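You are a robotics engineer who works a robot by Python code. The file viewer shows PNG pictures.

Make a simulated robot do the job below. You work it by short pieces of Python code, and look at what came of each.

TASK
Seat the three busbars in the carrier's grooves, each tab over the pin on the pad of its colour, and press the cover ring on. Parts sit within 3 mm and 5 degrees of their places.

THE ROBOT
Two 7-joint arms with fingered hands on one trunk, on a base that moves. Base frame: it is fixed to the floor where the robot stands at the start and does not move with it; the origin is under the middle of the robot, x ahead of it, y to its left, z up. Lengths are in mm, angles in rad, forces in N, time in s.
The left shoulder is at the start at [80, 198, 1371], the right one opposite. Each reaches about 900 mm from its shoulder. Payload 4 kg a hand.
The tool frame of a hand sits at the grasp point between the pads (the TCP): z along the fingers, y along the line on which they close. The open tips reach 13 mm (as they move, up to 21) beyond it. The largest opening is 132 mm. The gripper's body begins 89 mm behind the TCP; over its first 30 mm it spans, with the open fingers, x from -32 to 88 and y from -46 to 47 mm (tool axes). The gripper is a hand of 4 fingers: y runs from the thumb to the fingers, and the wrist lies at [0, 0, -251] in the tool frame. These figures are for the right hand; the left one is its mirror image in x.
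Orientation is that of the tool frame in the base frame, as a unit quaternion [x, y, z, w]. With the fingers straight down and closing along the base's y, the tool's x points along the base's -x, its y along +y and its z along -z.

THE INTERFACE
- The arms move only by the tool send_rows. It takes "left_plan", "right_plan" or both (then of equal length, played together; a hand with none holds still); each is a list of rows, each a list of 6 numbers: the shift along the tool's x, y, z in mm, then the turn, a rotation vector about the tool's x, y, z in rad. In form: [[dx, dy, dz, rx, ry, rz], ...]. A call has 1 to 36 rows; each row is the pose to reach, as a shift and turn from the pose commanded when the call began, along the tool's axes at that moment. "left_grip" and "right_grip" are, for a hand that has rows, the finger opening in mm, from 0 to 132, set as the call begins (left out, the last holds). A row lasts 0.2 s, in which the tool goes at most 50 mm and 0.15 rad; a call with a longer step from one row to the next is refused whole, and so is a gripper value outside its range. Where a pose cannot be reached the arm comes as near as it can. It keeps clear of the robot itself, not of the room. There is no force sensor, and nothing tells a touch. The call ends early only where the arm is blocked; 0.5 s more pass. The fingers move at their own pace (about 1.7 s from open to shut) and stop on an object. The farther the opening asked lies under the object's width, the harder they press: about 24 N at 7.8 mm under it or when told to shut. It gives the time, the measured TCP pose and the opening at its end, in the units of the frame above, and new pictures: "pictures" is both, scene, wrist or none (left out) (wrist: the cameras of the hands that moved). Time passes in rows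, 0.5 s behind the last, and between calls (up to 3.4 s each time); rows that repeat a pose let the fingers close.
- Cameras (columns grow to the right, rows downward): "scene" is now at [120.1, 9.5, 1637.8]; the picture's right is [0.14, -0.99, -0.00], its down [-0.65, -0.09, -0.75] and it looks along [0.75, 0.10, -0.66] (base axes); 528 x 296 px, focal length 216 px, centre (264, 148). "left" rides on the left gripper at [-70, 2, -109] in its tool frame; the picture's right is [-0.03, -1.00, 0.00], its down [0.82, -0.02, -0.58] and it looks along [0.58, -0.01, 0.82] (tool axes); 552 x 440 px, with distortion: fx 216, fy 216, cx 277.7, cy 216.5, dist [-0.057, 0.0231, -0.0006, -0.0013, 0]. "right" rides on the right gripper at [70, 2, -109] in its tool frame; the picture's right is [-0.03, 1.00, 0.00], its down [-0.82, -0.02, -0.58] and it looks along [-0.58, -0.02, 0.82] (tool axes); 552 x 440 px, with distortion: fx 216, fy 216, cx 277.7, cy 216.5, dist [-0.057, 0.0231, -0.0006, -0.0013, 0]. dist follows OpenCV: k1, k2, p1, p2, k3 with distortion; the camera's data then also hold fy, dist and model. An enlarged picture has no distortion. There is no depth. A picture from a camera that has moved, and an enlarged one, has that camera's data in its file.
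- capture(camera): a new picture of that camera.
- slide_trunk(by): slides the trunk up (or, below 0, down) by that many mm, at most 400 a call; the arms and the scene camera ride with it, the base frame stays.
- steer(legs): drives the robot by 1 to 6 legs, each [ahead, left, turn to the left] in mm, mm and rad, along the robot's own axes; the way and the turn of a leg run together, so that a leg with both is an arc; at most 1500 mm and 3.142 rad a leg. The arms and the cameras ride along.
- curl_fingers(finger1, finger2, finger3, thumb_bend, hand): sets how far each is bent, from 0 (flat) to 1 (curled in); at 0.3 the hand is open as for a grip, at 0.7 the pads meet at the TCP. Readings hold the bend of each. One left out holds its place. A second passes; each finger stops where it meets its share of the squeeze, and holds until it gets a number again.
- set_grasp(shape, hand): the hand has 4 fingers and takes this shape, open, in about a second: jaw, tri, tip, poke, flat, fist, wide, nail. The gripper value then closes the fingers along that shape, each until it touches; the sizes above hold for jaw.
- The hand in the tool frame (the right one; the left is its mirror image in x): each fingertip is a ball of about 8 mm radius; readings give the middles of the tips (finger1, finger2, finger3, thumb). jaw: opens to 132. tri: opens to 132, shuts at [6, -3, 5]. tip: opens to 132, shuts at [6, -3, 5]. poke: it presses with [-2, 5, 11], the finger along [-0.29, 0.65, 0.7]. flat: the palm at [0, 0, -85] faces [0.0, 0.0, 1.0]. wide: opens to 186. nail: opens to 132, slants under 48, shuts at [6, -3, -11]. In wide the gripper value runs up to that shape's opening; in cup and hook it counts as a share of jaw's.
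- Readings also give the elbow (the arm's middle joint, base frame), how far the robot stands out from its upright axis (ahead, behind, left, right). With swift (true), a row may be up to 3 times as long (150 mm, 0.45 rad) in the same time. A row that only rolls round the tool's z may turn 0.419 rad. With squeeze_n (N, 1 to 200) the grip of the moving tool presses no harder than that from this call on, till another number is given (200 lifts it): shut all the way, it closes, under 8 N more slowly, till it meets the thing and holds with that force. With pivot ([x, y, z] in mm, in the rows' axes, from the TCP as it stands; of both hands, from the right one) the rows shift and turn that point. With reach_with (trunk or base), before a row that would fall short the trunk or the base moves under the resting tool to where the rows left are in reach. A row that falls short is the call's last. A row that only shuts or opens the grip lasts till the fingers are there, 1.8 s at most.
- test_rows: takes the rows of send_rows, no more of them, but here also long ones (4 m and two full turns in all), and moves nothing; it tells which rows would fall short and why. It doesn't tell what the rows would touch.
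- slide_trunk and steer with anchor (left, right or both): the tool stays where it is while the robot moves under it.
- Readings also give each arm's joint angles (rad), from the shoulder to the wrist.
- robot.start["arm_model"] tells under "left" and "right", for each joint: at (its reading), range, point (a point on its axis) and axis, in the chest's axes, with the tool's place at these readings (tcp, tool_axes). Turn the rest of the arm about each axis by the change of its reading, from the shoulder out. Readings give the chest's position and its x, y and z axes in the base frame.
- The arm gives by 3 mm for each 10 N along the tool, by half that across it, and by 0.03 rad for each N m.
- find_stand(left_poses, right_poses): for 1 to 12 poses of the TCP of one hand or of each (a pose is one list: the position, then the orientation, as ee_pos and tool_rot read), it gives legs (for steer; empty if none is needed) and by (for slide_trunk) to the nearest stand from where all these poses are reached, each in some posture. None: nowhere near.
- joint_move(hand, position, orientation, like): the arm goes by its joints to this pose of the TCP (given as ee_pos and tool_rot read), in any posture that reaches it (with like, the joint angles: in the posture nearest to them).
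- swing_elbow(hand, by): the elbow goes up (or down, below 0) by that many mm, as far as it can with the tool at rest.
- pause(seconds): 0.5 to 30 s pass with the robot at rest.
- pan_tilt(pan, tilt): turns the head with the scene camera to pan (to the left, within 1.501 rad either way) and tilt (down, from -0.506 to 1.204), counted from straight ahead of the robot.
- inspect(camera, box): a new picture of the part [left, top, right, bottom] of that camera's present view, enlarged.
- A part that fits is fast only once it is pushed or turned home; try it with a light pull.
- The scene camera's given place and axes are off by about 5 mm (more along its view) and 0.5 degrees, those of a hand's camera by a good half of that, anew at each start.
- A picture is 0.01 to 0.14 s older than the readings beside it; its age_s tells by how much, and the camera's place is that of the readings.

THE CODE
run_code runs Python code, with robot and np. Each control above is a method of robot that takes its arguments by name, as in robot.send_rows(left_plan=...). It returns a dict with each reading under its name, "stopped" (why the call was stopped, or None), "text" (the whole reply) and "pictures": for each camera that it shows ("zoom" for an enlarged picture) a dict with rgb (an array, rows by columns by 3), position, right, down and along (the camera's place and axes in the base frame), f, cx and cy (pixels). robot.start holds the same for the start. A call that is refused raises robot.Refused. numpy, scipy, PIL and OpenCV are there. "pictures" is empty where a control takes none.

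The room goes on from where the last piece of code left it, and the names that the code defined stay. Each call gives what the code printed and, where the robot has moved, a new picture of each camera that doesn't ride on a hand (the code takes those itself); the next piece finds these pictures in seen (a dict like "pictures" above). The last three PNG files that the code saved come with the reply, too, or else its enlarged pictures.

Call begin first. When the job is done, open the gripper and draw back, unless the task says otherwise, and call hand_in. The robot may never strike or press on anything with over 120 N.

Request:
begin()

```text
The code runs in /workdir/runs/start0.
t: 0.0
left_ee_pos: [437.7, 141.7, 1006.8]
left_tool_rot: [0.0, 1.0, 0.0, -0.001]
left_gripper_width: 132.0
left_shape: jaw
left_bend: [0.3, 0.3, 0.3, 0.3]
left_fingertips: [[-17.4, 73.7, 5.0], [17.7, 73.8, 4.8], [17.2, -73.8, 5.8], [-17.9, -74.2, 5.4]]
left_joint angles: [-0.154, -0.51, 1.408, 1.162, 1.859, 2.848, -2.7]
left_elbow: [150.1, 188.7, 1147.7]
right_ee_pos: [532.4, -619.5, 1030.9]
right_tool_rot: [0.001, 1.0, 0.0, 0.001]
right_gripper_width: 131.6
right_shape: jaw
right_bend: [0.3, 0.3, 0.3, 0.3]
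right_fingertips: [[17.5, 74.0, 5.7], [-18.1, 74.3, 4.6], [-18.2, -74.1, 5.1], [18.2, -73.5, 5.0]]
right_joint angles: [0.75, 1.218, -0.316, 0.939, 2.279, 2.332, -0.042]
right_elbow: [307.2, -409.8, 1236.3]
trunk travel left (down, up): [-780.0, 60.0]
robot x, y, heading: [-3.1, -2.0, 0.0]
stands out: [587.0, 275.0, 275.0, 702.0]
chest position: [3.8, -1.5, 1369.3]
chest axes: [[1.0, 0.0, -0.0024], [0.0, 1.0, 0.0015], [0.0024, -0.0015, 1.0]]
head pan, tilt: [0.138, 0.714]
at 0 s; pictures: scene
```

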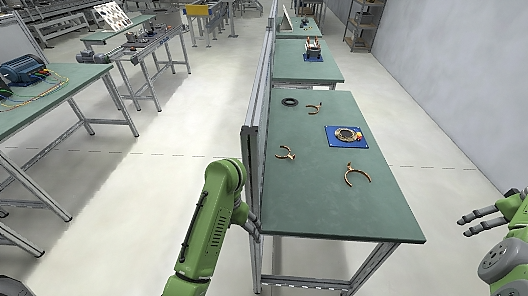

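```python
import numpy as np
from PIL import Image
print(robot.start.keys())
print(robot.start['arm_model'])
r=robot.inspect(camera='scene',box=[255,80,405,200])
print(r['text'])
p=r['pictures']['zoom']; print({k:(v if k!='rgb' else v.shape) for k,v in p.items()})
```

```text
dict_keys(['stopped', 'text', 't', 'left_ee_pos', 'left_tool_rot', 'left_gripper_width', 'left_shape', 'left_bend', 'left_fingertips', 'left_joint angles', 'left_elbow', 'right_ee_pos', 'right_tool_rot', 'right_gripper_width', 'right_shape', 'right_bend', 'right_fingertips', 'right_joint angles', 'right_elbow', 'trunk travel left (down, up)', 'robot x, y, heading', 'stands out', 'chest position', 'chest axes', 'head pan, tilt', 'pictures', 'arm_model'])
{'left': {'at': [-0.15341, -0.50999, 1.40778, 1.16221, 1.85878, 2.84838, -2.70037], 'range': [[-1.8675, 1.8675], [-1.15192, 2.16421], [-0.45379, 1.65806], [0.03491, 2.56563], [-2.86234, 2.86234], [-2.86234, 2.86234], [-3.00197, 3.00197]], 'point': [[76.5, 199.8, 100.1], [76.8, 199.6, 0.0], [-3.9, 211.9, -146.8], [148.3, 188.3, -222.9], [250.1, 172.6, -208.5], [430.9, 144.7, -110.5], [431.2, 144.5, -180.5]], 'axis': [[-0.0024, 0.0015, 1.0], [-0.1529, -0.9882, 0.0011], [-0.1529, -0.9882, 0.0011], [-0.1529, -0.9882, 0.0011], [-0.8712, 0.1342, -0.4723], [-0.7855, 0.3709, 0.4953], [-0.0049, 0.0027, 1.0]], 'slides': [False, False, False, False, False, False, False], 'tcp': [432.1, 144.0, -361.9], 'tool_axes': [[-1.0, -0.0004, -0.0049], [-0.0004, 1.0, -0.0027], [0.0049, -0.0027, -1.0]]}, 'right': {'at': [0.75102, 1.21911, -0.31625, 0.93969, 2.27992, 2.33193, -0.04241], 'range': [[-1.8675, 1.8675], [-1.15192, 2.16421], [-0.45379, 1.65806], [0.03491, 2.56563], [-2.86234, 2.86234], [-2.86234, 2.86234], [-3.00197, 3.00197]], 'point': [[76.5, -195.3, 100.7], [76.8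, -195.5, 0.6], [192.1, -303.1, -56.8], [305.0, -408.5, -132.1], [380.8, -479.3, -140.3], [526.8, -615.6, -84.1], [527.1, -615.7, -154.1]], 'axis': [[0.0024, -0.0015, -1.0], [-0.6824, -0.7309, -0.0005], [-0.6824, -0.7309, -0.0005], [-0.6824, -0.7309, -0.0005], [0.7035, -0.657, 0.271], [0.8671, -0.0378, -0.4967], [0.0039, -0.002, -1.0]], 'slides': [False, False, False, False, False, False, False], 'tcp': [527.8, -616.1, -335.4], 'tool_axes': [[-1.0, 0.0, -0.0039], [0.0, 1.0, -0.002], [0.0039, -0.002, -1.0]]}}
2.47 times; it has an f, cx and cy of its own
{'position': array([ 120.1,    9.5, 1637.8]), 'right': array([ 0.1374, -0.9905, -0.0018]), 'down': array([-0.6506, -0.0888, -0.7543]), 'along': array([ 0.7469,  0.1048, -0.6566]), 'f': 532.4, 'cx': 101.2, 'cy': 167.7, 'age_s': 0.038, 'rgb': (296, 528, 3)}
at 0 s; pictures: 002_zoom.png
```

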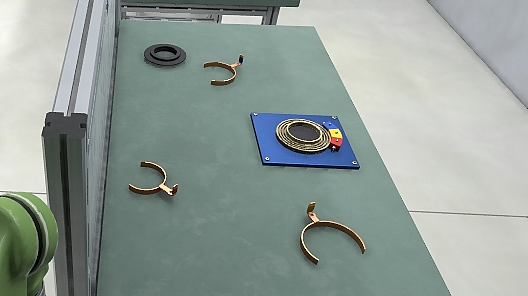

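```python
def save(p,name,scale=2):
    im=Image.fromarray(p['rgb']); im=im.resize((int(im.width*scale),int(im.height*scale)),Image.LANCZOS); im.save(name)
Z={}
for n,b in dict(car=[315,120,375,154],a=[275,92,335,122],b=[268,140,378,195]).items():
    Z[n]=robot.inspect(camera='scene',box=b)['pictures']['zoom']; save(Z[n],n+'.png')
```

```text
at 0 s; pictures: car.png, a.png, b.png
```

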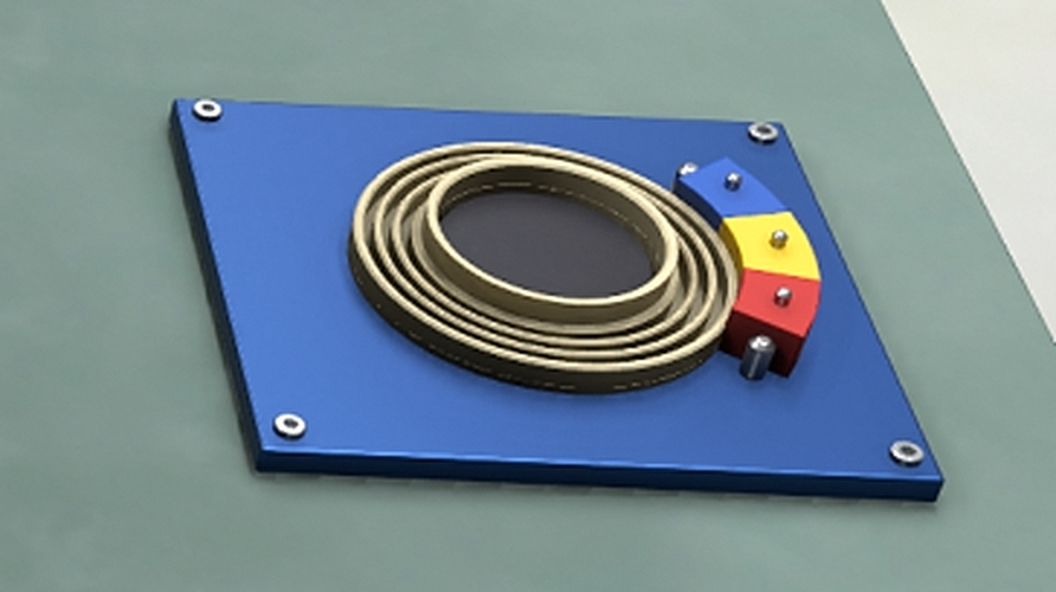

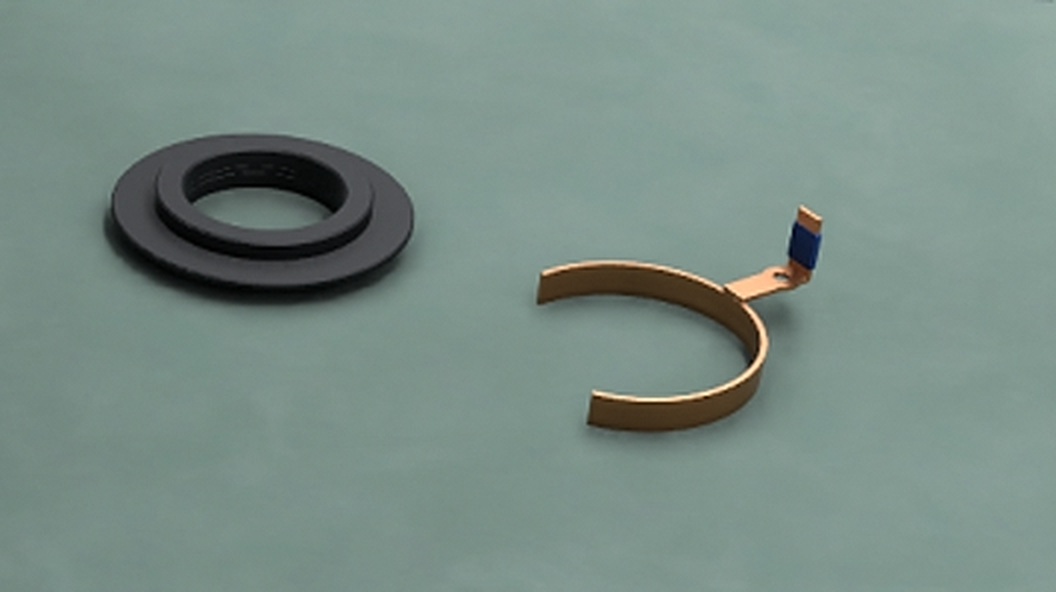

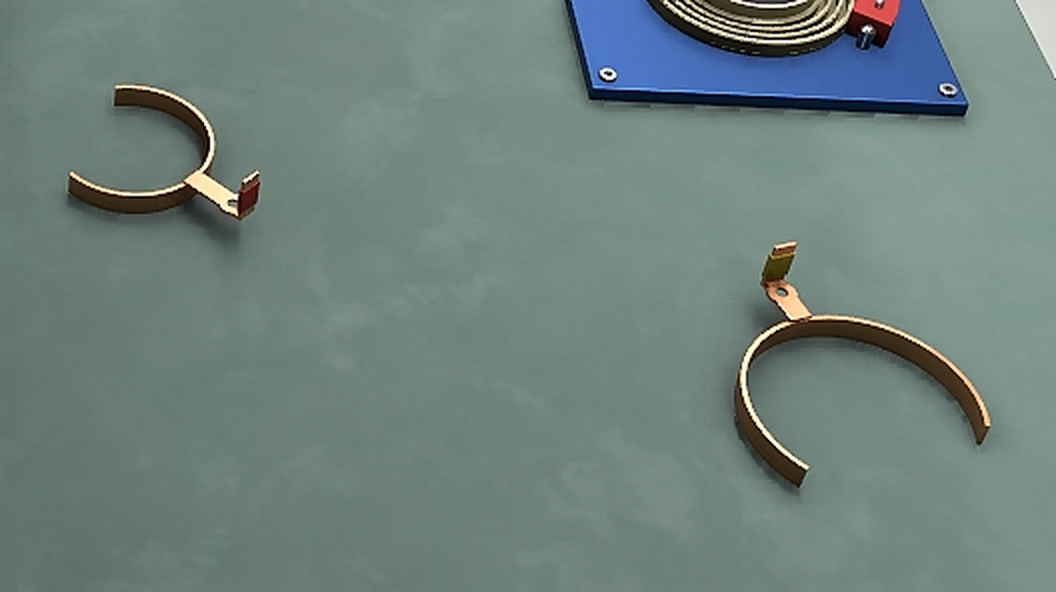

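```python
import cv2
from scipy.spatial.transform import Rotation as Rot
S0=robot.start['pictures']['scene']
def ray(p,u,v):
    if 'dist' in p and p['dist'] is not None and np.any(np.array(p['dist'])!=0):
        K=np.array([[p['f'],0,p['cx']],[0,p.get('fy',p['f']),p['cy']],[0,0,1.]])
        x,y=cv2.undistortPointsIter(np.array([[[u,v]]],float),K,np.array(p['dist'],float),None,None,(3,50,1e-9))[0,0]
    else:
        x=(u-p['cx'])/p['f']; y=(v-p['cy'])/p['f']
    d=np.array(p['along'])+x*np.array(p['right'])+y*np.array(p['down'])
    return np.array(p['position'],float),d/np.linalg.norm(d)
def onz(p,u,v,z):
    o,d=ray(p,u,v); return o+d*(z-o[2])/d[2]
def tri(obs):
    A=np.zeros((3,3));b=np.zeros(3);L=[]
    for p,u,v in obs:
        o,d=ray(p,u,v);M=np.eye(3)-np.outer(d,d);A+=M;b+=M@o;L.append((o,M))
    X=np.linalg.solve(A,b)
    return X,[round(float(np.linalg.norm(M@(X-o))),2) for o,M in L]
L0=robot.capture(camera='left')['pictures']['left']; save(L0,'l.png')
R0=robot.capture(camera='right')['pictures']['right']; save(R0,'r.png')
print({k:(v if k!='rgb' else v.shape) for k,v in R0.items()})
for z in (750,800,850,900):
    print(z,[onz(S0,*q,z).round()[:2] for q in [(262,233),(426,240),(350,91),(272,89),(345,134),(290,101),(313,108),(285,152),(357,176)]])
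```

```text
{'position': array([ 462.1, -617.8, 1138.7]), 'right': array([0.0246, 0.9997, 0.0015]), 'down': array([ 0.8161, -0.0209,  0.5775]), 'along': array([ 0.5773, -0.0129, -0.8164]), 'f': 216.0, 'cx': 277.7, 'cy': 216.5, 'fy': 216.0, 'dist': array([-0.057 ,  0.0231, -0.0006, -0.0013,  0.    ]), 'model': 'radial', 'age_s': 0.021, 'rgb': (440, 552, 3)}
750 [array([576.,  83.]), array([ 639., -604.]), array([2007., -507.]), array([1953.,  192.]), array([1347., -372.]), array([1752.,   18.]), array([1663., -168.]), array([1110.,   18.]), array([ 968., -383.])]
800 [array([550.,  79.]), array([ 610., -569.]), array([1901., -478.]), array([1850.,  181.]), array([1278., -350.]), array([1660.,   18.]), array([1576., -158.]), array([1055.,   18.]), array([ 921., -361.])]
850 [array([524.,  75.]), array([ 581., -535.]), array([1794., -449.]), array([1746.,  171.]), array([1209., -329.]), array([1568.,   17.]), array([1489., -148.]), array([999.,  17.]), array([ 873., -338.])]
900 [array([499.,  71.]), array([ 551., -500.]), array([1688., -420.]), array([1643.,  161.]), array([1140., -307.]), array([1476.,   17.]), array([1402., -138.]), array([943.,  17.]), array([ 825., -316.])]
at 0 s; pictures: l.png, r.png
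```

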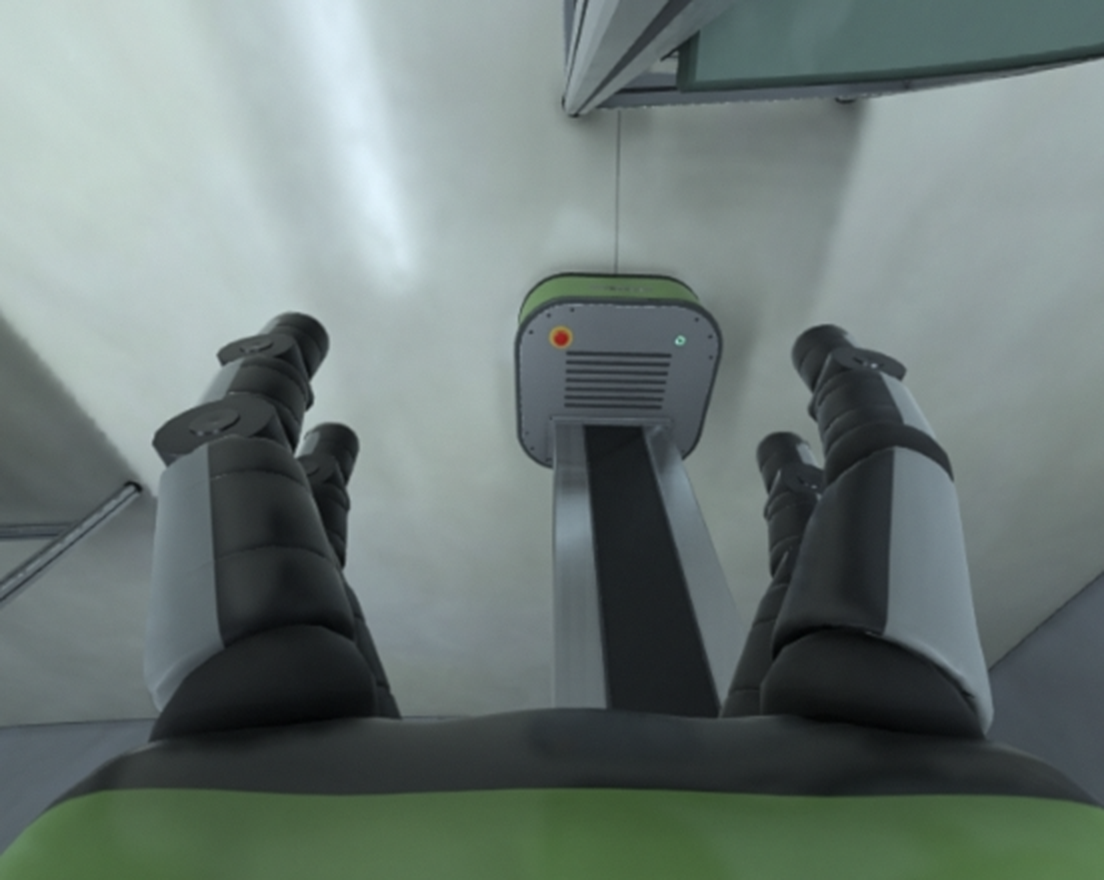

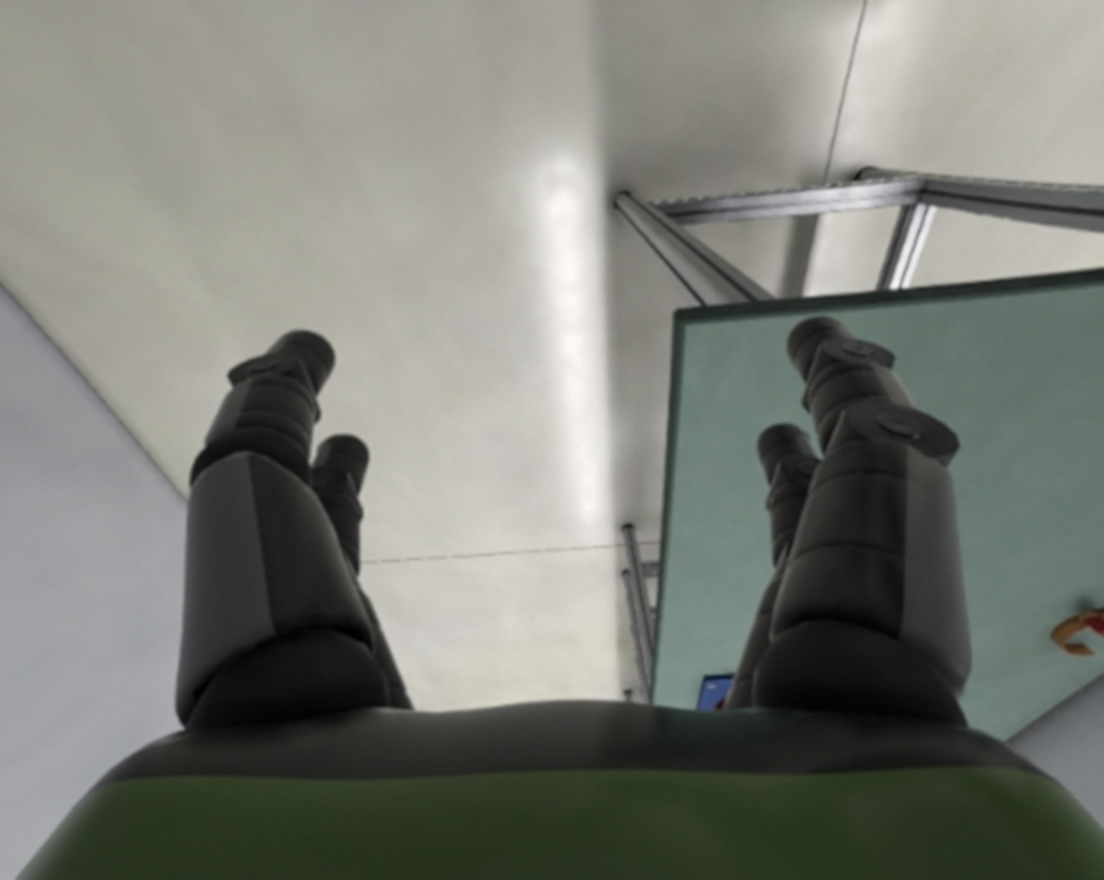

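```python
print(tri([(S0,426,240),(R0,684/2,323/2)]))
print(tri([(S0,262,233),(L0,696/2,80/2)]))
r=robot.pan_tilt(pan=-0.8,tilt=0.7); S1=r['pictures']['scene']; save(S1,'s1.png')
r=robot.pan_tilt(pan=-1.5,tilt=0.8); S2=r['pictures']['scene']; save(S2,'s2.png')
r=robot.pan_tilt(pan=-0.2,tilt=0.4); S3=r['pictures']['scene']; save(S3,'s3.png')
```

```text
(array([ 574.97829203, -530.92402656,  855.08777436]), [2.41, 2.41])
(array([529.77563064,  74.11767663, 841.96995177]), [1.78, 1.78])
at 5 s; pictures: scene, s1.png, s2.png, s3.png
```

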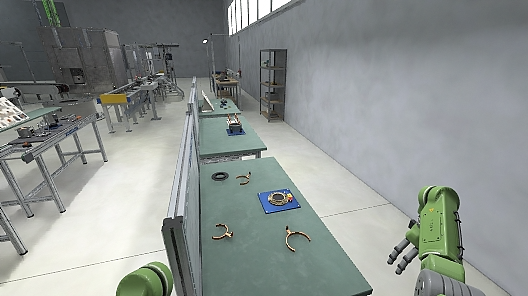

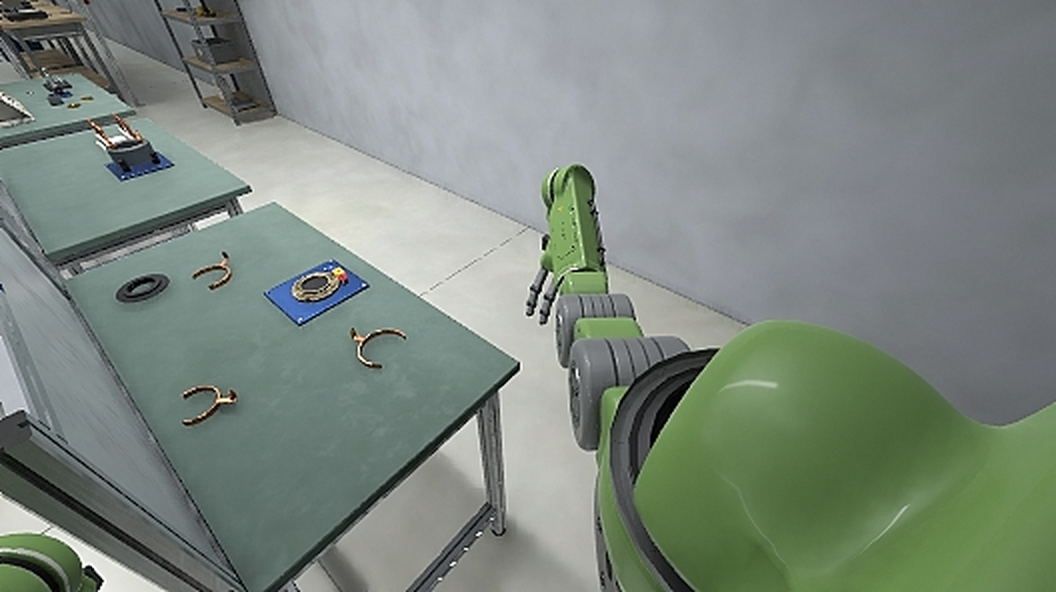

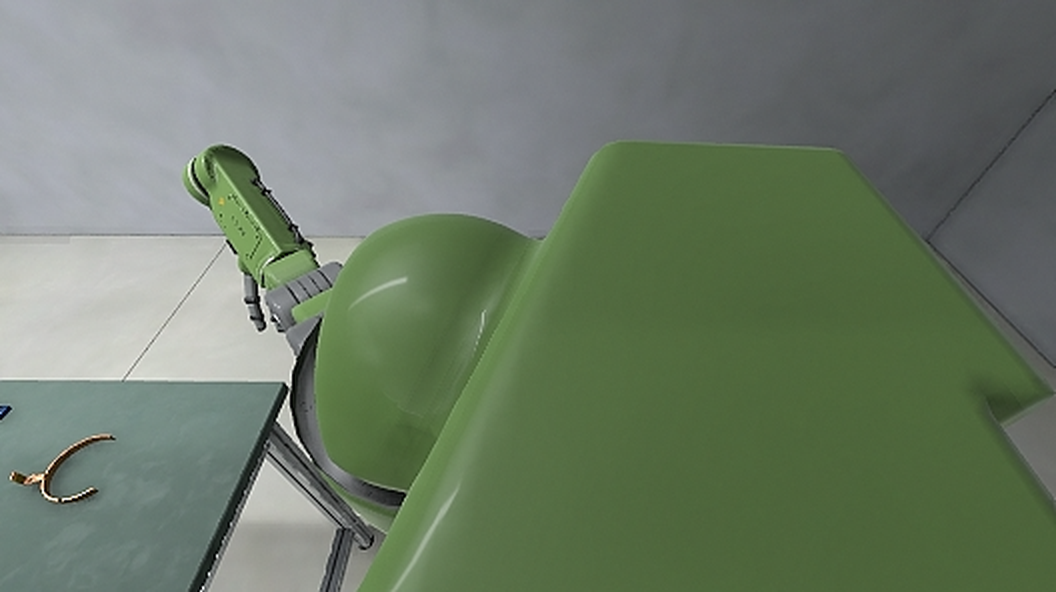

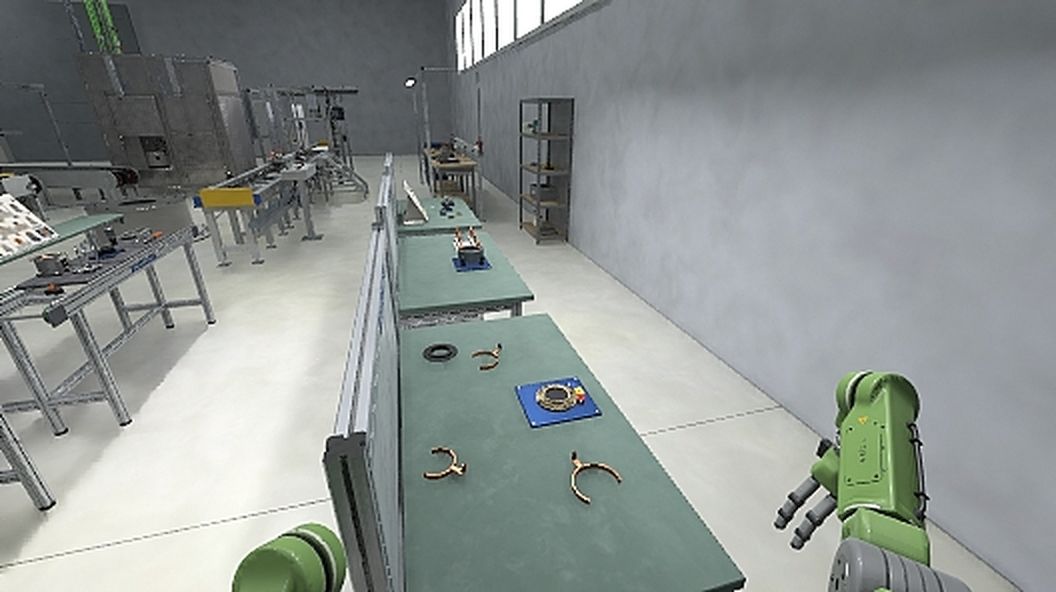

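```python
print([onz(S1,u/2,v/2,0).round() for u,v in [(278,116),(530,227),(745,322),(236,124),(500,534)]])
print([onz(S2,u/2,v/2,0).round() for u,v in [(10,235),(225,237),(360,238),(930,240),(1050,350)]])
print([onz(S1,u/2,v/2,850).round() for u,v in [(519,362),(274,203),(250,187),(316,285)]])
print([onz(S0,u,v,1250).round() for u,v in [(241,126),(258,126)]], [onz(S0,u,v,1300).round() for u,v in [(241,126),(258,126)]])
print(r['text'])
```

```text
[array([ 5745., -1745.,     0.]), array([ 1968., -2016.,     0.]), array([  434., -2124.,     0.]), array([ 5805., -1311.,     0.]), array([ 600., -444.,    0.])]
[array([ 3317., -1932.,     0.]), array([ 2011., -2012.,     0.]), array([ 1197., -2064.,     0.]), array([-2229., -2306.,     0.]), array([-2322., -1489.,     0.])]
[array([ 588., -543.,  850.]), array([1811., -453.,  850.]), array([2016., -440.,  850.]), array([1220., -338.,  850.])]
[array([ 654.,  156., 1250.]), array([ 662.,  104., 1250.])] [array([ 586.,  137., 1300.]), array([ 592.,   92., 1300.])]
t: 5.0
left_ee_pos: [437.9, 141.4, 1006.9]
left_tool_rot: [0.0, 1.0, 0.001, -0.001]
left_gripper_width: 132.0
left_shape: jaw
left_bend: [0.3, 0.3, 0.3, 0.3]
left_fingertips: [[-17.4, 73.7, 5.0], [17.7, 73.8, 4.8], [17.2, -73.8, 5.8], [-17.9, -74.2, 5.4]]
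left_joint angles: [-0.155, -0.508, 1.408, 1.159, 1.857, 2.848, -2.7]
left_elbow: [149.4, 183.2, 1150.4]
right_ee_pos: [532.6, -619.8, 1031.1]
right_tool_rot: [0.001, 1.0, 0.0, 0.0]
right_gripper_width: 131.6
right_shape: jaw
right_bend: [0.3, 0.3, 0.3, 0.3]
right_fingertips: [[17.5, 74.0, 5.7], [-18.1, 74.3, 4.6], [-18.2, -74.1, 5.1], [18.2, -73.5, 5.0]]
right_joint angles: [0.75, 1.222, -0.316, 0.934, 2.281, 2.33, -0.04]
right_elbow: [309.0, -413.0, 1238.7]
trunk travel left (down, up): [-780.0, 60.0]
robot x, y, heading: [-3.1, -2.0, 0.0]
stands out: [587.0, 275.0, 275.0, 702.0]
chest position: [3.8, -1.5, 1369.3]
chest axes: [[1.0, 0.0, -0.0024], [0.0, 1.0, 0.0016], [0.0024, -0.0016, 1.0]]
head pan, tilt: [-0.201, 0.4]
at 5 s; pictures: none, as the robot has not moved
```

```python
robot.pan_tilt(pan=0,tilt=0.8)
r=robot.steer(legs=[[-200,0,0],[0,-1250,0],[0,0,1.642]])
print(r['text'])
```

```text
t: 18.8
left_ee_pos: [-373.3, -830.1, 1007.1]
left_tool_rot: [0.721, -0.693, -0.001, 0.0]
left_gripper_width: 132.0
left_shape: jaw
left_bend: [0.3, 0.3, 0.3, 0.3]
left_fingertips: [[-17.4, 73.7, 5.0], [17.7, 73.8, 4.8], [17.2, -73.8, 5.8], [-17.9, -74.2, 5.4]]
left_joint angles: [-0.155, -0.51, 1.41, 1.159, 1.857, 2.85, -2.7]
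left_elbow: [-409.3, -1118.8, 1148.6]
right_ee_pos: [381.4, -702.2, 1030.2]
right_tool_rot: [0.722, -0.692, 0.0, 0.001]
right_gripper_width: 131.6
right_shape: jaw
right_bend: [0.3, 0.3, 0.3, 0.3]
right_fingertips: [[17.5, 74.0, 5.7], [-18.1, 74.3, 4.6], [-18.2, -74.1, 5.1], [18.2, -73.5, 5.0]]
right_joint angles: [0.752, 1.223, -0.316, 0.932, 2.281, 2.328, -0.04]
right_elbow: [181.4, -935.8, 1237.3]
trunk travel left (down, up): [-780.0, 60.0]
robot x, y, heading: [-209.6, -1260.3, 1.612]
stands out: [587.0, 275.0, 275.0, 702.0]
chest position: [-213.5, -1257.5, 1371.4]
chest axes: [[-0.0408, 0.9992, -0.0025], [-0.9992, -0.0408, 0.0012], [0.0011, 0.0025, 1.0]]
head pan, tilt: [0.002, 0.799]
at 19 s; pictures: scene
```

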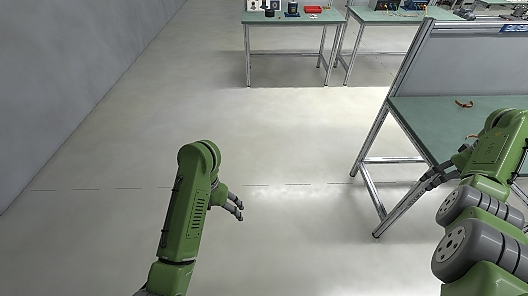

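```python
r=robot.steer(legs=[[0,-1430,0],[0,0,0.03]])
print(r['text'])
S4=r['pictures']['scene']; save(S4,'s.png')
```

```text
t: 27.9
left_ee_pos: [1065.6, -788.2, 1007.7]
left_tool_rot: [0.723, -0.691, -0.001, 0.0]
left_gripper_width: 132.0
left_shape: jaw
left_bend: [0.3, 0.3, 0.3, 0.3]
left_fingertips: [[-17.4, 73.7, 5.0], [17.7, 73.8, 4.8], [17.2, -73.8, 5.8], [-17.9, -74.2, 5.4]]
left_joint angles: [-0.155, -0.51, 1.41, 1.159, 1.857, 2.85, -2.7]
left_elbow: [1035.4, -1077.3, 1149.3]
right_ee_pos: [1821.4, -658.3, 1030.0]
right_tool_rot: [0.722, -0.692, -0.001, 0.002]
right_gripper_width: 131.6
right_shape: jaw
right_bend: [0.3, 0.3, 0.3, 0.3]
right_fingertips: [[17.5, 74.0, 5.7], [-18.1, 74.3, 4.6], [-18.2, -74.1, 5.1], [18.2, -73.5, 5.0]]
right_joint angles: [0.752, 1.223, -0.316, 0.932, 2.283, 2.328, -0.04]
right_elbow: [1621.3, -890.3, 1237.5]
trunk travel left (down, up): [-780.0, 60.0]
robot x, y, heading: [1229.9, -1216.9, 1.618]
stands out: [586.0, 275.0, 275.0, 703.0]
chest position: [1229.8, -1215.2, 1369.6]
chest axes: [[-0.0462, 0.9989, -0.0021], [-0.9989, -0.0462, 0.0022], [0.0021, 0.0022, 1.0]]
head pan, tilt: [0.0, 0.799]
at 28 s; pictures: scene, s.png
```

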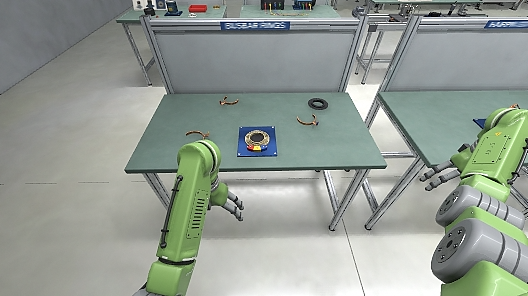

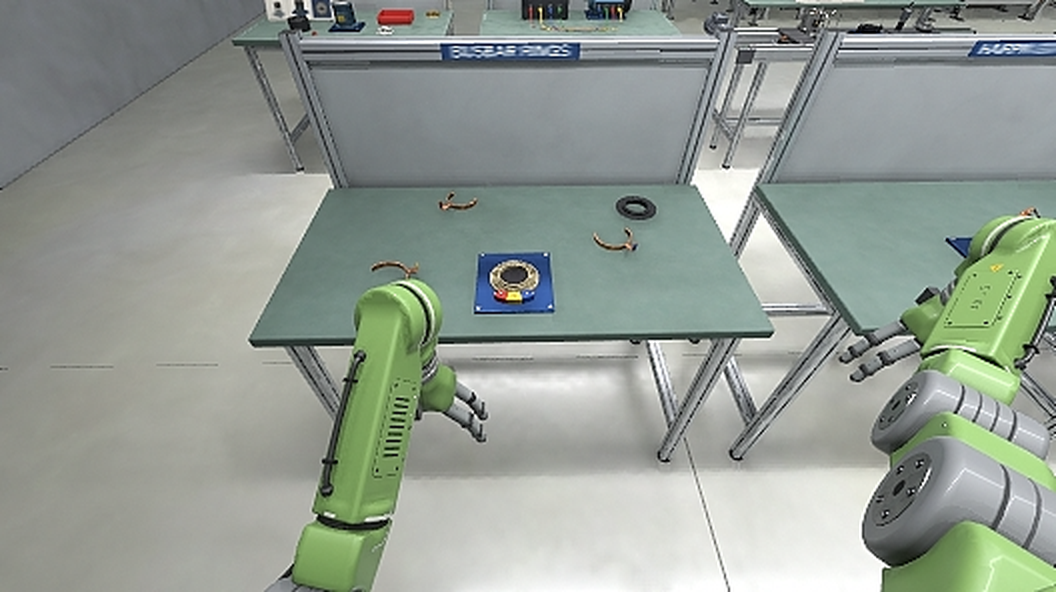

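```python
from scipy.spatial.transform import Slerp
ST={'r':r}
def upd(r):
    if 'left_ee_pos' in r: ST['r']=r
    return r
def pose(h):
    r=ST['r']; return np.array(r[h+'_ee_pos'],float),Rot.from_quat(r[h+'_tool_rot'])
CMD={}
def sync(h=None):
    for k in ([h] if h else ['left','right']): CMD[k]=pose(k)
sync()
def down(yaw):   # yaw 0: tool x along -x, y along +y
    return Rot.from_euler('z',yaw)*Rot.from_quat([0,1,0,0])
def yaw_of(R):
    y=R.apply([0,1,0]); return np.arctan2(-y[0],y[1])
def mkrows(h,wps,step=30,astep=0.12):
    p0,R0=CMD[h]; rows=[]; pa,Ra=p0,R0
    for p,R in wps:
        p=np.array(p,float); dr=(Ra.inv()*R).as_rotvec()
        n=max(1,int(np.ceil(max(np.linalg.norm(p-pa)/step,np.linalg.norm(dr)/astep))))
        for i in range(1,n+1):
            pi=pa+(p-pa)*i/n; Ri=Ra*Rot.from_rotvec(dr*i/n)
            rows.append((pi,Ri))
        pa,Ra=p,R
    return rows
def rel(h,rows):
    p0,R0=CMD[h]
    return [[float(x) for x in list(R0.inv().apply(p-p0))+list((R0.inv()*R).as_rotvec())] for p,R in rows]
def show(h):
    r=ST['r']; p,R=pose(h); z=R.apply([0,0,1])
    print(h,'t',r['t'],'p',p.round(1),'yaw %.3f'%yaw_of(R),'z',z.round(3),'w',r[h+'_gripper_width'],'err',(p-CMD[h][0]).round(1),'aerr',(R*CMD[h][1].inv()).as_rotvec().round(3),'q',r[h+'_joint angles'],'stop',r['stopped'])
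def move(h,wps,step=30,astep=0.12,grip=None,hold=0,quiet=False,**kw):
    rows=mkrows(h,wps,step,astep); rows+= [rows[-1]]*hold
    while rows:
        ch,rows=rows[:36],rows[36:]
        a={h+'_plan':rel(h,ch)}
        if grip is not None: a[h+'_grip']=grip
        r=upd(robot.send_rows(**a,**kw))
        CMD[h]=ch[-1]
        p,R=pose(h)
        if r['stopped'] or np.linalg.norm(p-CMD[h][0])>8:
            print('!!',r['text']); sync(h); break
    if not quiet: show(h)
    return r
def test(h,wps):
    rows=mkrows(h,wps,1e4,1.5)
    r=robot.test_rows(**{h+'_plan':rel(h,rows)}); print(r['text']); return r
def rob(x,y,z):
    X,Y,H=ST['r']['robot x, y, heading']; return np.array([X+x*np.cos(H)-y*np.sin(H),Y+x*np.sin(H)+y*np.cos(H),z])
H=ST['r']['robot x, y, heading'][2]
test('right',[(rob(430,-330,1080),down(H))])
test('left',[(rob(430,330,1080),down(H))])
```

```text
right hand would fall short: row 1 (row 1: joint 3, 6 at its end (1 is at the shoulder); short by 52.0 mm and 0.0 rad; the last pose is in reach with the trunk moved by 50.0 mm; with reach_with the robot looks for a place from which the rows are in reach)
right fingertips at the last pose, as now bent (base frame): [[1465.0, -796.0, 1076.0], [1464.0, -760.0, 1076.0], [1611.0, -753.0, 1076.0], [1613.0, -789.0, 1076.0]]
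left hand would fall short: row 1 (row 1: joint 3, 6 at its end (1 is at the shoulder); short by 99.0 mm and 0.0 rad; the last pose is in reach with the trunk moved by 50.0 mm; with reach_with the robot looks for a place from which the rows are in reach)
left fingertips at the last pose, as now bent (base frame): [[805.0, -790.0, 1075.0], [807.0, -826.0, 1075.0], [955.0, -819.0, 1075.0], [953.0, -783.0, 1075.0]]
at 28 s; pictures: scene
```

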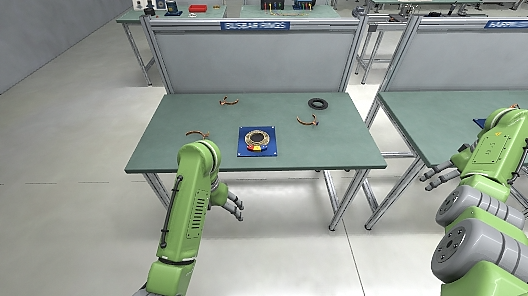

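```python
from scipy.optimize import least_squares
AM=robot.start['arm_model']
def fk(h,q,pts=False):
    m=AM[h]; R=np.eye(3); t=np.zeros(3); P=[]
    for i in range(7):
        a=np.array(m['axis'][i]);a=a/np.linalg.norm(a); c=np.array(m['point'][i])
        P.append(R@c+t)
        Ri=cv2.Rodrigues(a*(q[i]-m['at'][i]))[0]
        t=t+R@(c-Ri@c); R=R@Ri
    p=R@np.array(m['tcp'])+t; Rt=R@np.array(m['tool_axes']).T
    return (p,Rt,np.array(P)) if pts else (p,Rt)
def ik(h,p,R,q0):
    lo,hi=np.array(AM[h]['range']).T; Rm=R.as_matrix()
    def f(q):
        pp,Rt=fk(h,q); return np.r_[(pp-p)/100,cv2.Rodrigues(Rm.T@Rt)[0].ravel()*2,1e-3*(q-q0)]
    s=least_squares(f,np.clip(q0,lo+0.021,hi-0.021),bounds=(lo+0.02,hi-0.02),max_nfev=60)
    return s.x,np.linalg.norm(s.fun[:6])*100
for h in ('left','right'):
    print(h,fk(h,np.zeros(7),True))
q0=np.array(ST['r']['right_joint angles'])
import time;t0=time.time()
for z in (-300,-350,-400,-450,-500,-550,-600):
    print(z,[ (x,int(ik('right',np.array([x,-200,z]),down(0),q0)[1])) for x in range(300,850,50)])
print(time.time()-t0)
```

```text
left (array([  79.05532031,  198.34463737, -892.4675063 ]), array([[-5.59273730e-06,  1.00000068e+00,  2.46402206e-03],
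       [ 1.00001106e+00,  2.23495628e-05, -1.42923088e-03],
       [-1.43032389e-03,  2.46592322e-03, -1.00001159e+00]]), array([[ 7.65000000e+01,  1.99800000e+02,  1.00100000e+02],
       [ 7.68069157e+01,  1.99609717e+02,  2.02168672e-06],
       [ 7.71922444e+01,  1.99337650e+02, -1.67969631e+02],
       [ 1.13658016e+02,  1.99118415e+02, -3.35848186e+02],
       [ 7.79456592e+01,  1.99011585e+02, -4.33529843e+02],
       [ 7.84177934e+01,  1.98749276e+02, -6.41064800e+02],
       [ 7.86185707e+01,  1.98615036e+02, -7.11065312e+02]]))
right (array([  78.9336861 , -196.91207518, -891.6330598 ]), array([[-2.85995751e-05,  9.99999508e-01,  2.23202670e-03],
       [ 1.00000656e+00,  3.96259794e-05, -1.44560914e-03],
       [-1.44567369e-03,  2.23195477e-03, -1.00000607e+00]]), array([[ 7.65000000e+01, -1.95300000e+02,  1.00700000e+02],
       [ 7.68179410e+01, -1.95445811e+02,  5.99961775e-01],
       [ 7.71952916e+01, -1.95697321e+02, -1.67228535e+02],
       [ 1.13676484e+02, -1.95990486e+02, -3.35141300e+02],
       [ 7.78992804e+01, -1.96164200e+02, -4.32842280e+02],
       [ 7.83690682e+01, -1.96530584e+02, -6.40331497e+02],
       [ 7.85664196e+01, -1.96657055e+02, -7.10331819e+02]]))
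-300 [(300, 260), (350, 227), (400, 194), (450, 162), (500, 130), (550, 72), (600, 48), (650, 9), (700, 0), (750, 17), (800, 49)]
-350 [(300, 247), (350, 217), (400, 186), (450, 0), (500, 59), (550, 44), (600, 19), (650, 0), (700, 0), (750, 21), (800, 52)]
-400 [(300, 0), (350, 0), (400, 0), (450, 0), (500, 30), (550, 0), (600, 0), (650, 0), (700, 0), (750, 27), (800, 59)]
-450 [(300, 0), (350, 0), (400, 0), (450, 0), (500, 0), (550, 0), (600, 0), (650, 0), (700, 4), (750, 35), (800, 67)]
-500 [(300, 0), (350, 0), (400, 0), (450, 0), (500, 0), (550, 0), (600, 0), (650, 0), (700, 15), (750, 47), (800, 79)]
-550 [(300, 0), (350, 0), (400, 0), (450, 0), (500, 0), (550, 0), (600, 0), (650, 0), (700, 30), (750, 61), (800, 94)]
-600 [(300, 0), (350, 0), (400, 0), (450, 0), (500, 0), (550, 0), (600, 0), (650, 16), (700, 47), (750, 78), (800, 111)]
6.427754878997803
at 28 s; pictures: none, as the robot has not moved
```

```python
print([onz(L0,u/2,v/2,300).round() for u,v in [(555,425),(680,425),(615,298)]])
upd(robot.slide_trunk(by=45)); sync()
test('right',[(rob(400,-400,1020),down(H))])
test('left',[(rob(400,400,1020),down(H))])
```

```text
[array([-49., 130., 300.]), array([ -42., -157.,  300.]), array([246.,  23., 300.])]
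every row is in reach
right fingertips at the last pose, as now bent (base frame): [[1537.0, -823.0, 1015.0], [1536.0, -787.0, 1015.0], [1684.0, -780.0, 1015.0], [1685.0, -816.0, 1015.0]]
every row is in reach
left fingertips at the last pose, as now bent (base frame): [[735.0, -822.0, 1015.0], [737.0, -858.0, 1015.0], [885.0, -851.0, 1015.0], [883.0, -815.0, 1015.0]]
at 29 s; pictures: scene
```

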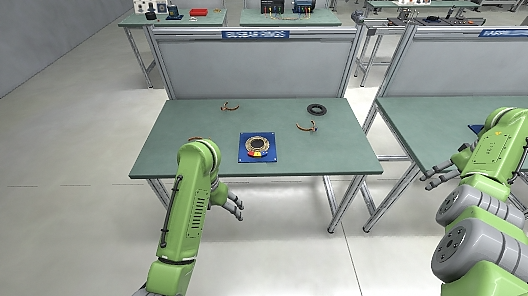

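```python
move('right',[(rob(400,-400,1020),down(H))])
move('left',[(rob(400,400,1020),down(H))])
r=upd(robot.steer(legs=[[430,0,0.024]])); sync(); print(r['text'])
r=upd(robot.pan_tilt(pan=0,tilt=1.0)); S5=r['pictures']['scene']; save(S5,'s.png')
```

```text
!! t: 32.0
left_ee_pos: [1065.6, -789.4, 1052.8]
left_tool_rot: [0.723, -0.691, -0.001, 0.0]
left_gripper_width: 132.0
left_shape: jaw
left_bend: [0.3, 0.3, 0.3, 0.3]
left_fingertips: [[-17.4, 73.7, 5.0], [17.7, 73.8, 4.8], [17.2, -73.8, 5.8], [-17.9, -74.2, 5.4]]
left_joint angles: [-0.157, -0.473, 1.295, 1.225, 1.895, 2.808, -2.66]
left_elbow: [1033.8, -1076.5, 1195.4]
right_ee_pos: [1710.5, -729.9, 1037.6]
right_tool_rot: [0.723, -0.69, -0.005, -0.026]
right_gripper_width: 131.6
right_shape: jaw
right_bend: [0.3, 0.3, 0.3, 0.3]
right_fingertips: [[17.5, 74.0, 5.7], [-18.1, 74.3, 4.6], [-18.2, -74.1, 5.1], [18.2, -73.5, 5.0]]
right_joint angles: [0.674, 0.766, -0.48, 1.831, 1.831, 2.88, -0.415]
right_elbow: [1539.8, -968.5, 1158.4]
right joints allow a turn about the tool's z of: [0.0, 0.0]
trunk travel left (down, up): [-842.0, -2.0]
robot x, y, heading: [1229.9, -1216.9, 1.618]
stands out: [532.0, 275.0, 275.0, 588.0]
chest position: [1229.2, -1215.1, 1432.2]
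chest axes: [[-0.0462, 0.9989, -0.002], [-0.9989, -0.0462, 0.001], [0.0009, 0.0021, 1.0]]
head pan, tilt: [0.002, 0.799]
stopped in row 9 (right hand): the arm was blocked; the commanded pose is now the measured one
right t 32.0 p [1710.5 -729.9 1037.6] yaw 1.617 z [ 0.029  0.045 -0.999] w 131.6 err [0. 0. 0.] aerr [0. 0. 0.] q [0.674, 0.766, -0.48, 1.831, 1.831, 2.88, -0.415] stop stopped in row 9 (right hand): the arm was blocked; the commanded pose is now the measured one
left t 34.9 p [ 810.6 -837.2 1020.8] yaw 1.616 z [-0.003 -0.    -1.   ] w 132.0 err [-0.9 -1.   0.8] aerr [-0.     0.003 -0.002] q [0.565, -0.527, 1.489, 0.894, 2.262, 2.356, -3.014] stop None
t: 38.1
left_ee_pos: [776.9, -421.5, 1021.5]
left_tool_rot: [0.732, -0.681, 0.0, -0.001]
left_gripper_width: 132.0
left_shape: jaw
left_bend: [0.3, 0.3, 0.3, 0.3]
left_fingertips: [[-17.4, 73.7, 5.0], [17.7, 73.8, 4.8], [17.2, -73.8, 5.8], [-17.9, -74.2, 5.4]]
left_joint angles: [0.565, -0.529, 1.491, 0.894, 2.262, 2.358, -3.016]
left_elbow: [957.6, -664.2, 1225.9]
right_ee_pos: [1671.6, -290.7, 1038.1]
right_tool_rot: [0.732, -0.681, -0.005, -0.027]
right_gripper_width: 131.6
right_shape: jaw
right_bend: [0.3, 0.3, 0.3, 0.3]
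right_fingertips: [[17.5, 74.0, 5.7], [-18.1, 74.3, 4.6], [-18.2, -74.1, 5.1], [18.2, -73.5, 5.0]]
right_joint angles: [0.675, 0.766, -0.483, 1.838, 1.824, 2.885, -0.422]
right_elbow: [1503.5, -532.9, 1161.8]
trunk travel left (down, up): [-843.0, -3.0]
robot x, y, heading: [1204.0, -791.2, 1.643]
stands out: [511.0, 275.0, 482.0, 588.0]
chest position: [1202.2, -788.8, 1433.3]
chest axes: [[-0.0716, 0.9974, -0.0006], [-0.9974, -0.0716, 0.0006], [0.0005, 0.0006, 1.0]]
head pan, tilt: [0.002, 0.799]
at 39 s; pictures: scene, s.png
```

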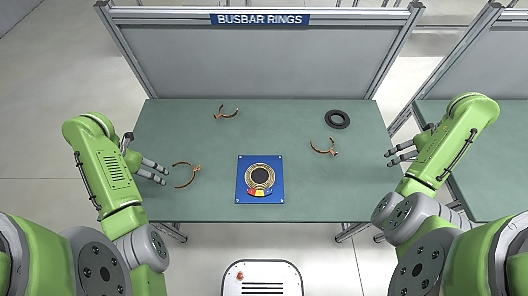

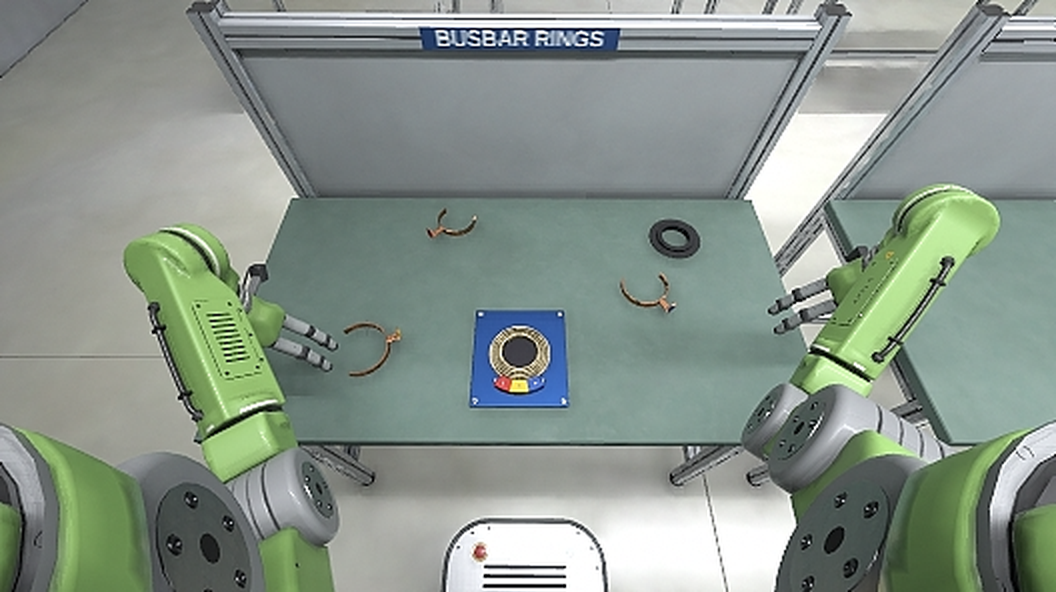

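```python
def zoom(cam,cx,cy,w,name=None,scale=2):
    ar=296/528 if cam=='scene' else 440/552
    p=robot.inspect(camera=cam,box=[float(cx-w/2),float(cy-w*ar/2),float(cx+w/2),float(cy+w*ar/2)])['pictures']['zoom']
    if name: save(p,name+'.png',scale)
    return p
Z['car']=zoom('scene',260,179,88,'car')
Z['y']=zoom('scene',186,174,88,'y')
Z['b']=zoom('scene',330,133,100,'b')
Z['r']=zoom('scene',226,112,88)
```

```text
at 39 s; pictures: car.png, y.png, b.png
```

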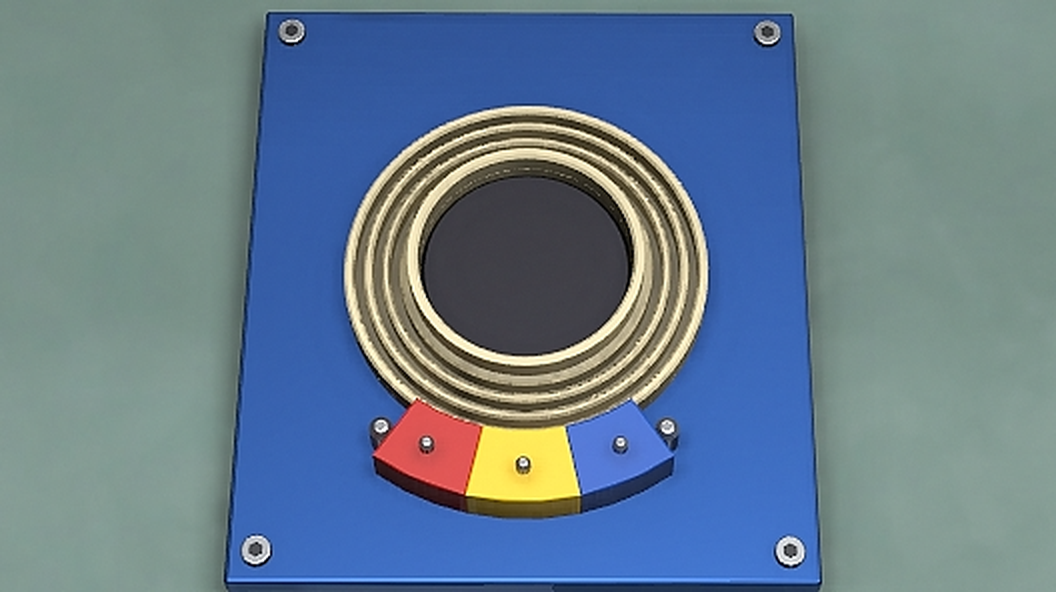

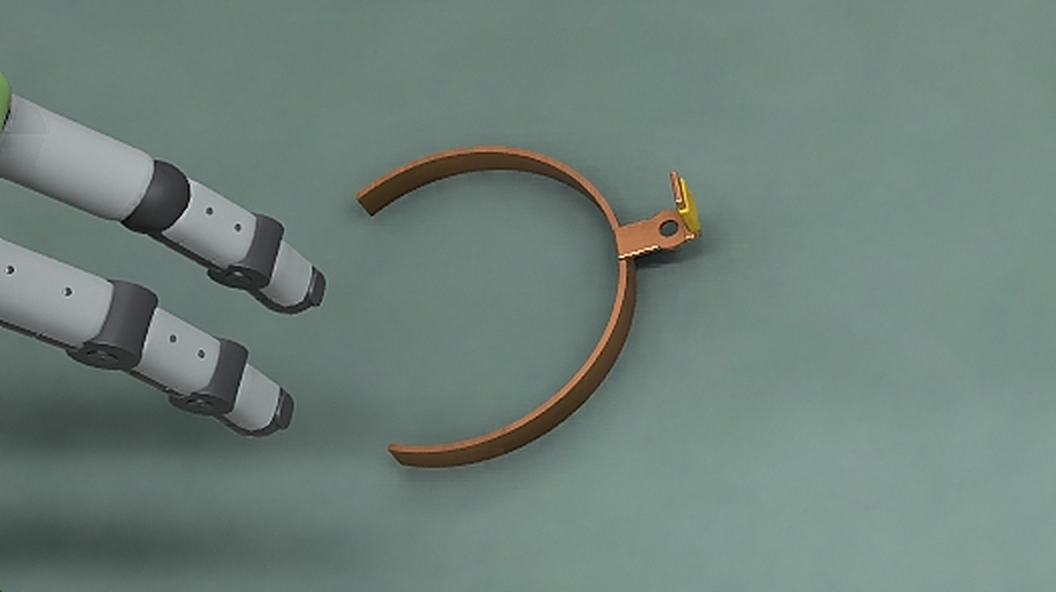

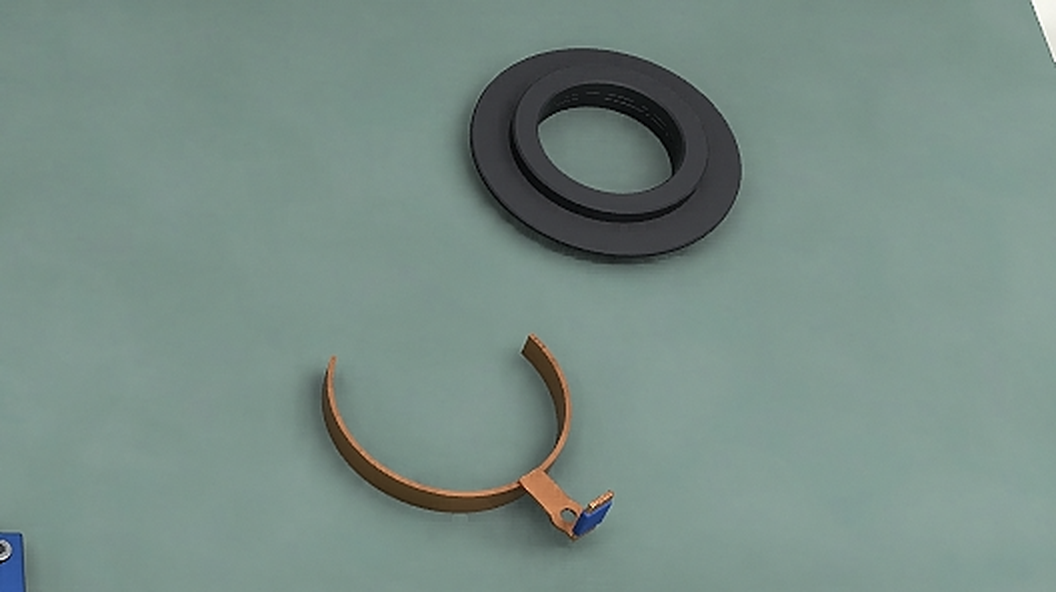

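```python
def circfit(P):
    P=np.array(P)[:,:2]; A=np.c_[2*P,np.ones(len(P))]; s=np.linalg.lstsq(A,(P**2).sum(1),rcond=None)[0]
    c=s[:2]; R=np.sqrt(s[2]+c@c); return c,R,(np.linalg.norm(P-c,axis=1)-R).round(2)
def pol(c,P): 
    d=np.array(P)[:2]-c; return round(float(np.linalg.norm(d)),1),round(float(np.degrees(np.arctan2(d[1],d[0]))),1)
def Pz(p,L,z,s=2): return [onz(p,(u+.5)/s-.5,(v+.5)/s-.5,z) for u,v in L]
P=Pz(Z['y'],[(358,196),(420,162),(490,150),(560,167),(608,214),(621,290),(590,364),(520,420),(450,443),(390,448)],866)
c,R,e=circfit(P);print('Y',c,R,e,pol(c,P[0]),pol(c,P[-1]),pol(c,Pz(Z['y'],[(668,228)],868)[0]))
P=Pz(Z['b'],[(333,358),(327,392),(350,445),(400,481),(460,494),(515,486),(560,447),(570,405),(556,365),(531,335)],866)
c,R,e=circfit(P);print('B',c,R,e,pol(c,P[0]),pol(c,P[-1]),pol(c,Pz(Z['b'],[(569,515)],868)[0]))
P=Pz(Z['car'],[(345,268),(527,106),(709,268),(400,150),(655,150)],875)
c,R,e=circfit(P);print('car',c,R,e,[pol(c,q) for q in Pz(Z['car'],[(426,446),(523,467),(620,446)],877)])
print([pol(c,q) for q in Pz(Z['car'],[(349,268),(369,268),(388,268),(665,268),(685,268),(705,268)],875)])
P=Pz(Z['car'],[(407,255),(527,148),(647,255),(527,366)],885);print('hub',circfit(P))
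P=Pz(Z['car'],[(419,255),(527,159),(635,255),(527,355)],885);print('hubin',circfit(P))
P=Pz(Z['b'],[(471,125),(583,48),(742,175),(630,256),(530,218),(690,88)],862);print('cover',circfit(P))
P=Pz(Z['b'],[(514,125),(590,66),(709,160),(625,215)],872);print('cover boss',circfit(P))
P=Pz(Z['b'],[(537,128),(595,83),(685,152),(620,194)],872);print('cover hole',circfit(P))
save(Z['r'],'r.png')
```

```text
Y [ 819.01084438 -320.95424182] 56.8136976005025 [ 0.21  0.04 -0.13 -0.23 -0.25  0.26  0.88 -0.48 -1.06  0.72] (57.0, 142.1) (57.5, -95.8) (74.2, 23.4)
B [1418.9835117  -119.33092981] 51.337743084205535 [-0.75  0.36  0.81  0.04 -0.8  -0.08  0.02  0.5  -0.03 -0.09] (50.6, 162.5) (51.2, 41.2) (74.2, -52.5)
car [1150.88519834 -312.73509088] 61.87572079877839 [-0.24 -0.71 -0.04  0.63  0.35] [(72.8, -111.9), (72.5, -86.2), (72.4, -60.5)]
[(60.3, -174.7), (53.5, -174.6), (47.1, -174.4), (46.9, 2.7), (53.7, 2.9), (60.5, 3.0)]
hub (array([1151.21136133, -313.52615628]), np.float64(40.224622987755076), array([ 0.09, -0.09,  0.09, -0.09]))
hubin (array([1151.2253249 , -313.71618886]), np.float64(36.18132800395751), array([ 0.1, -0.1,  0.1, -0.1]))
cover (array([1503.2016653 ,   27.13381899]), np.float64(61.14960677516812), array([ 0.91,  1.04,  0.64,  1.58, -2.46, -1.82]))
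cover boss (array([1502.49244339,   24.27389554]), np.float64(44.32760852552279), array([-0.2 ,  0.19, -0.19,  0.2 ]))
cover hole (array([1502.39112478,   24.98756702]), np.float64(33.3433665992626), array([ 0.14, -0.13,  0.12, -0.13]))
at 39 s; pictures: r.png
```

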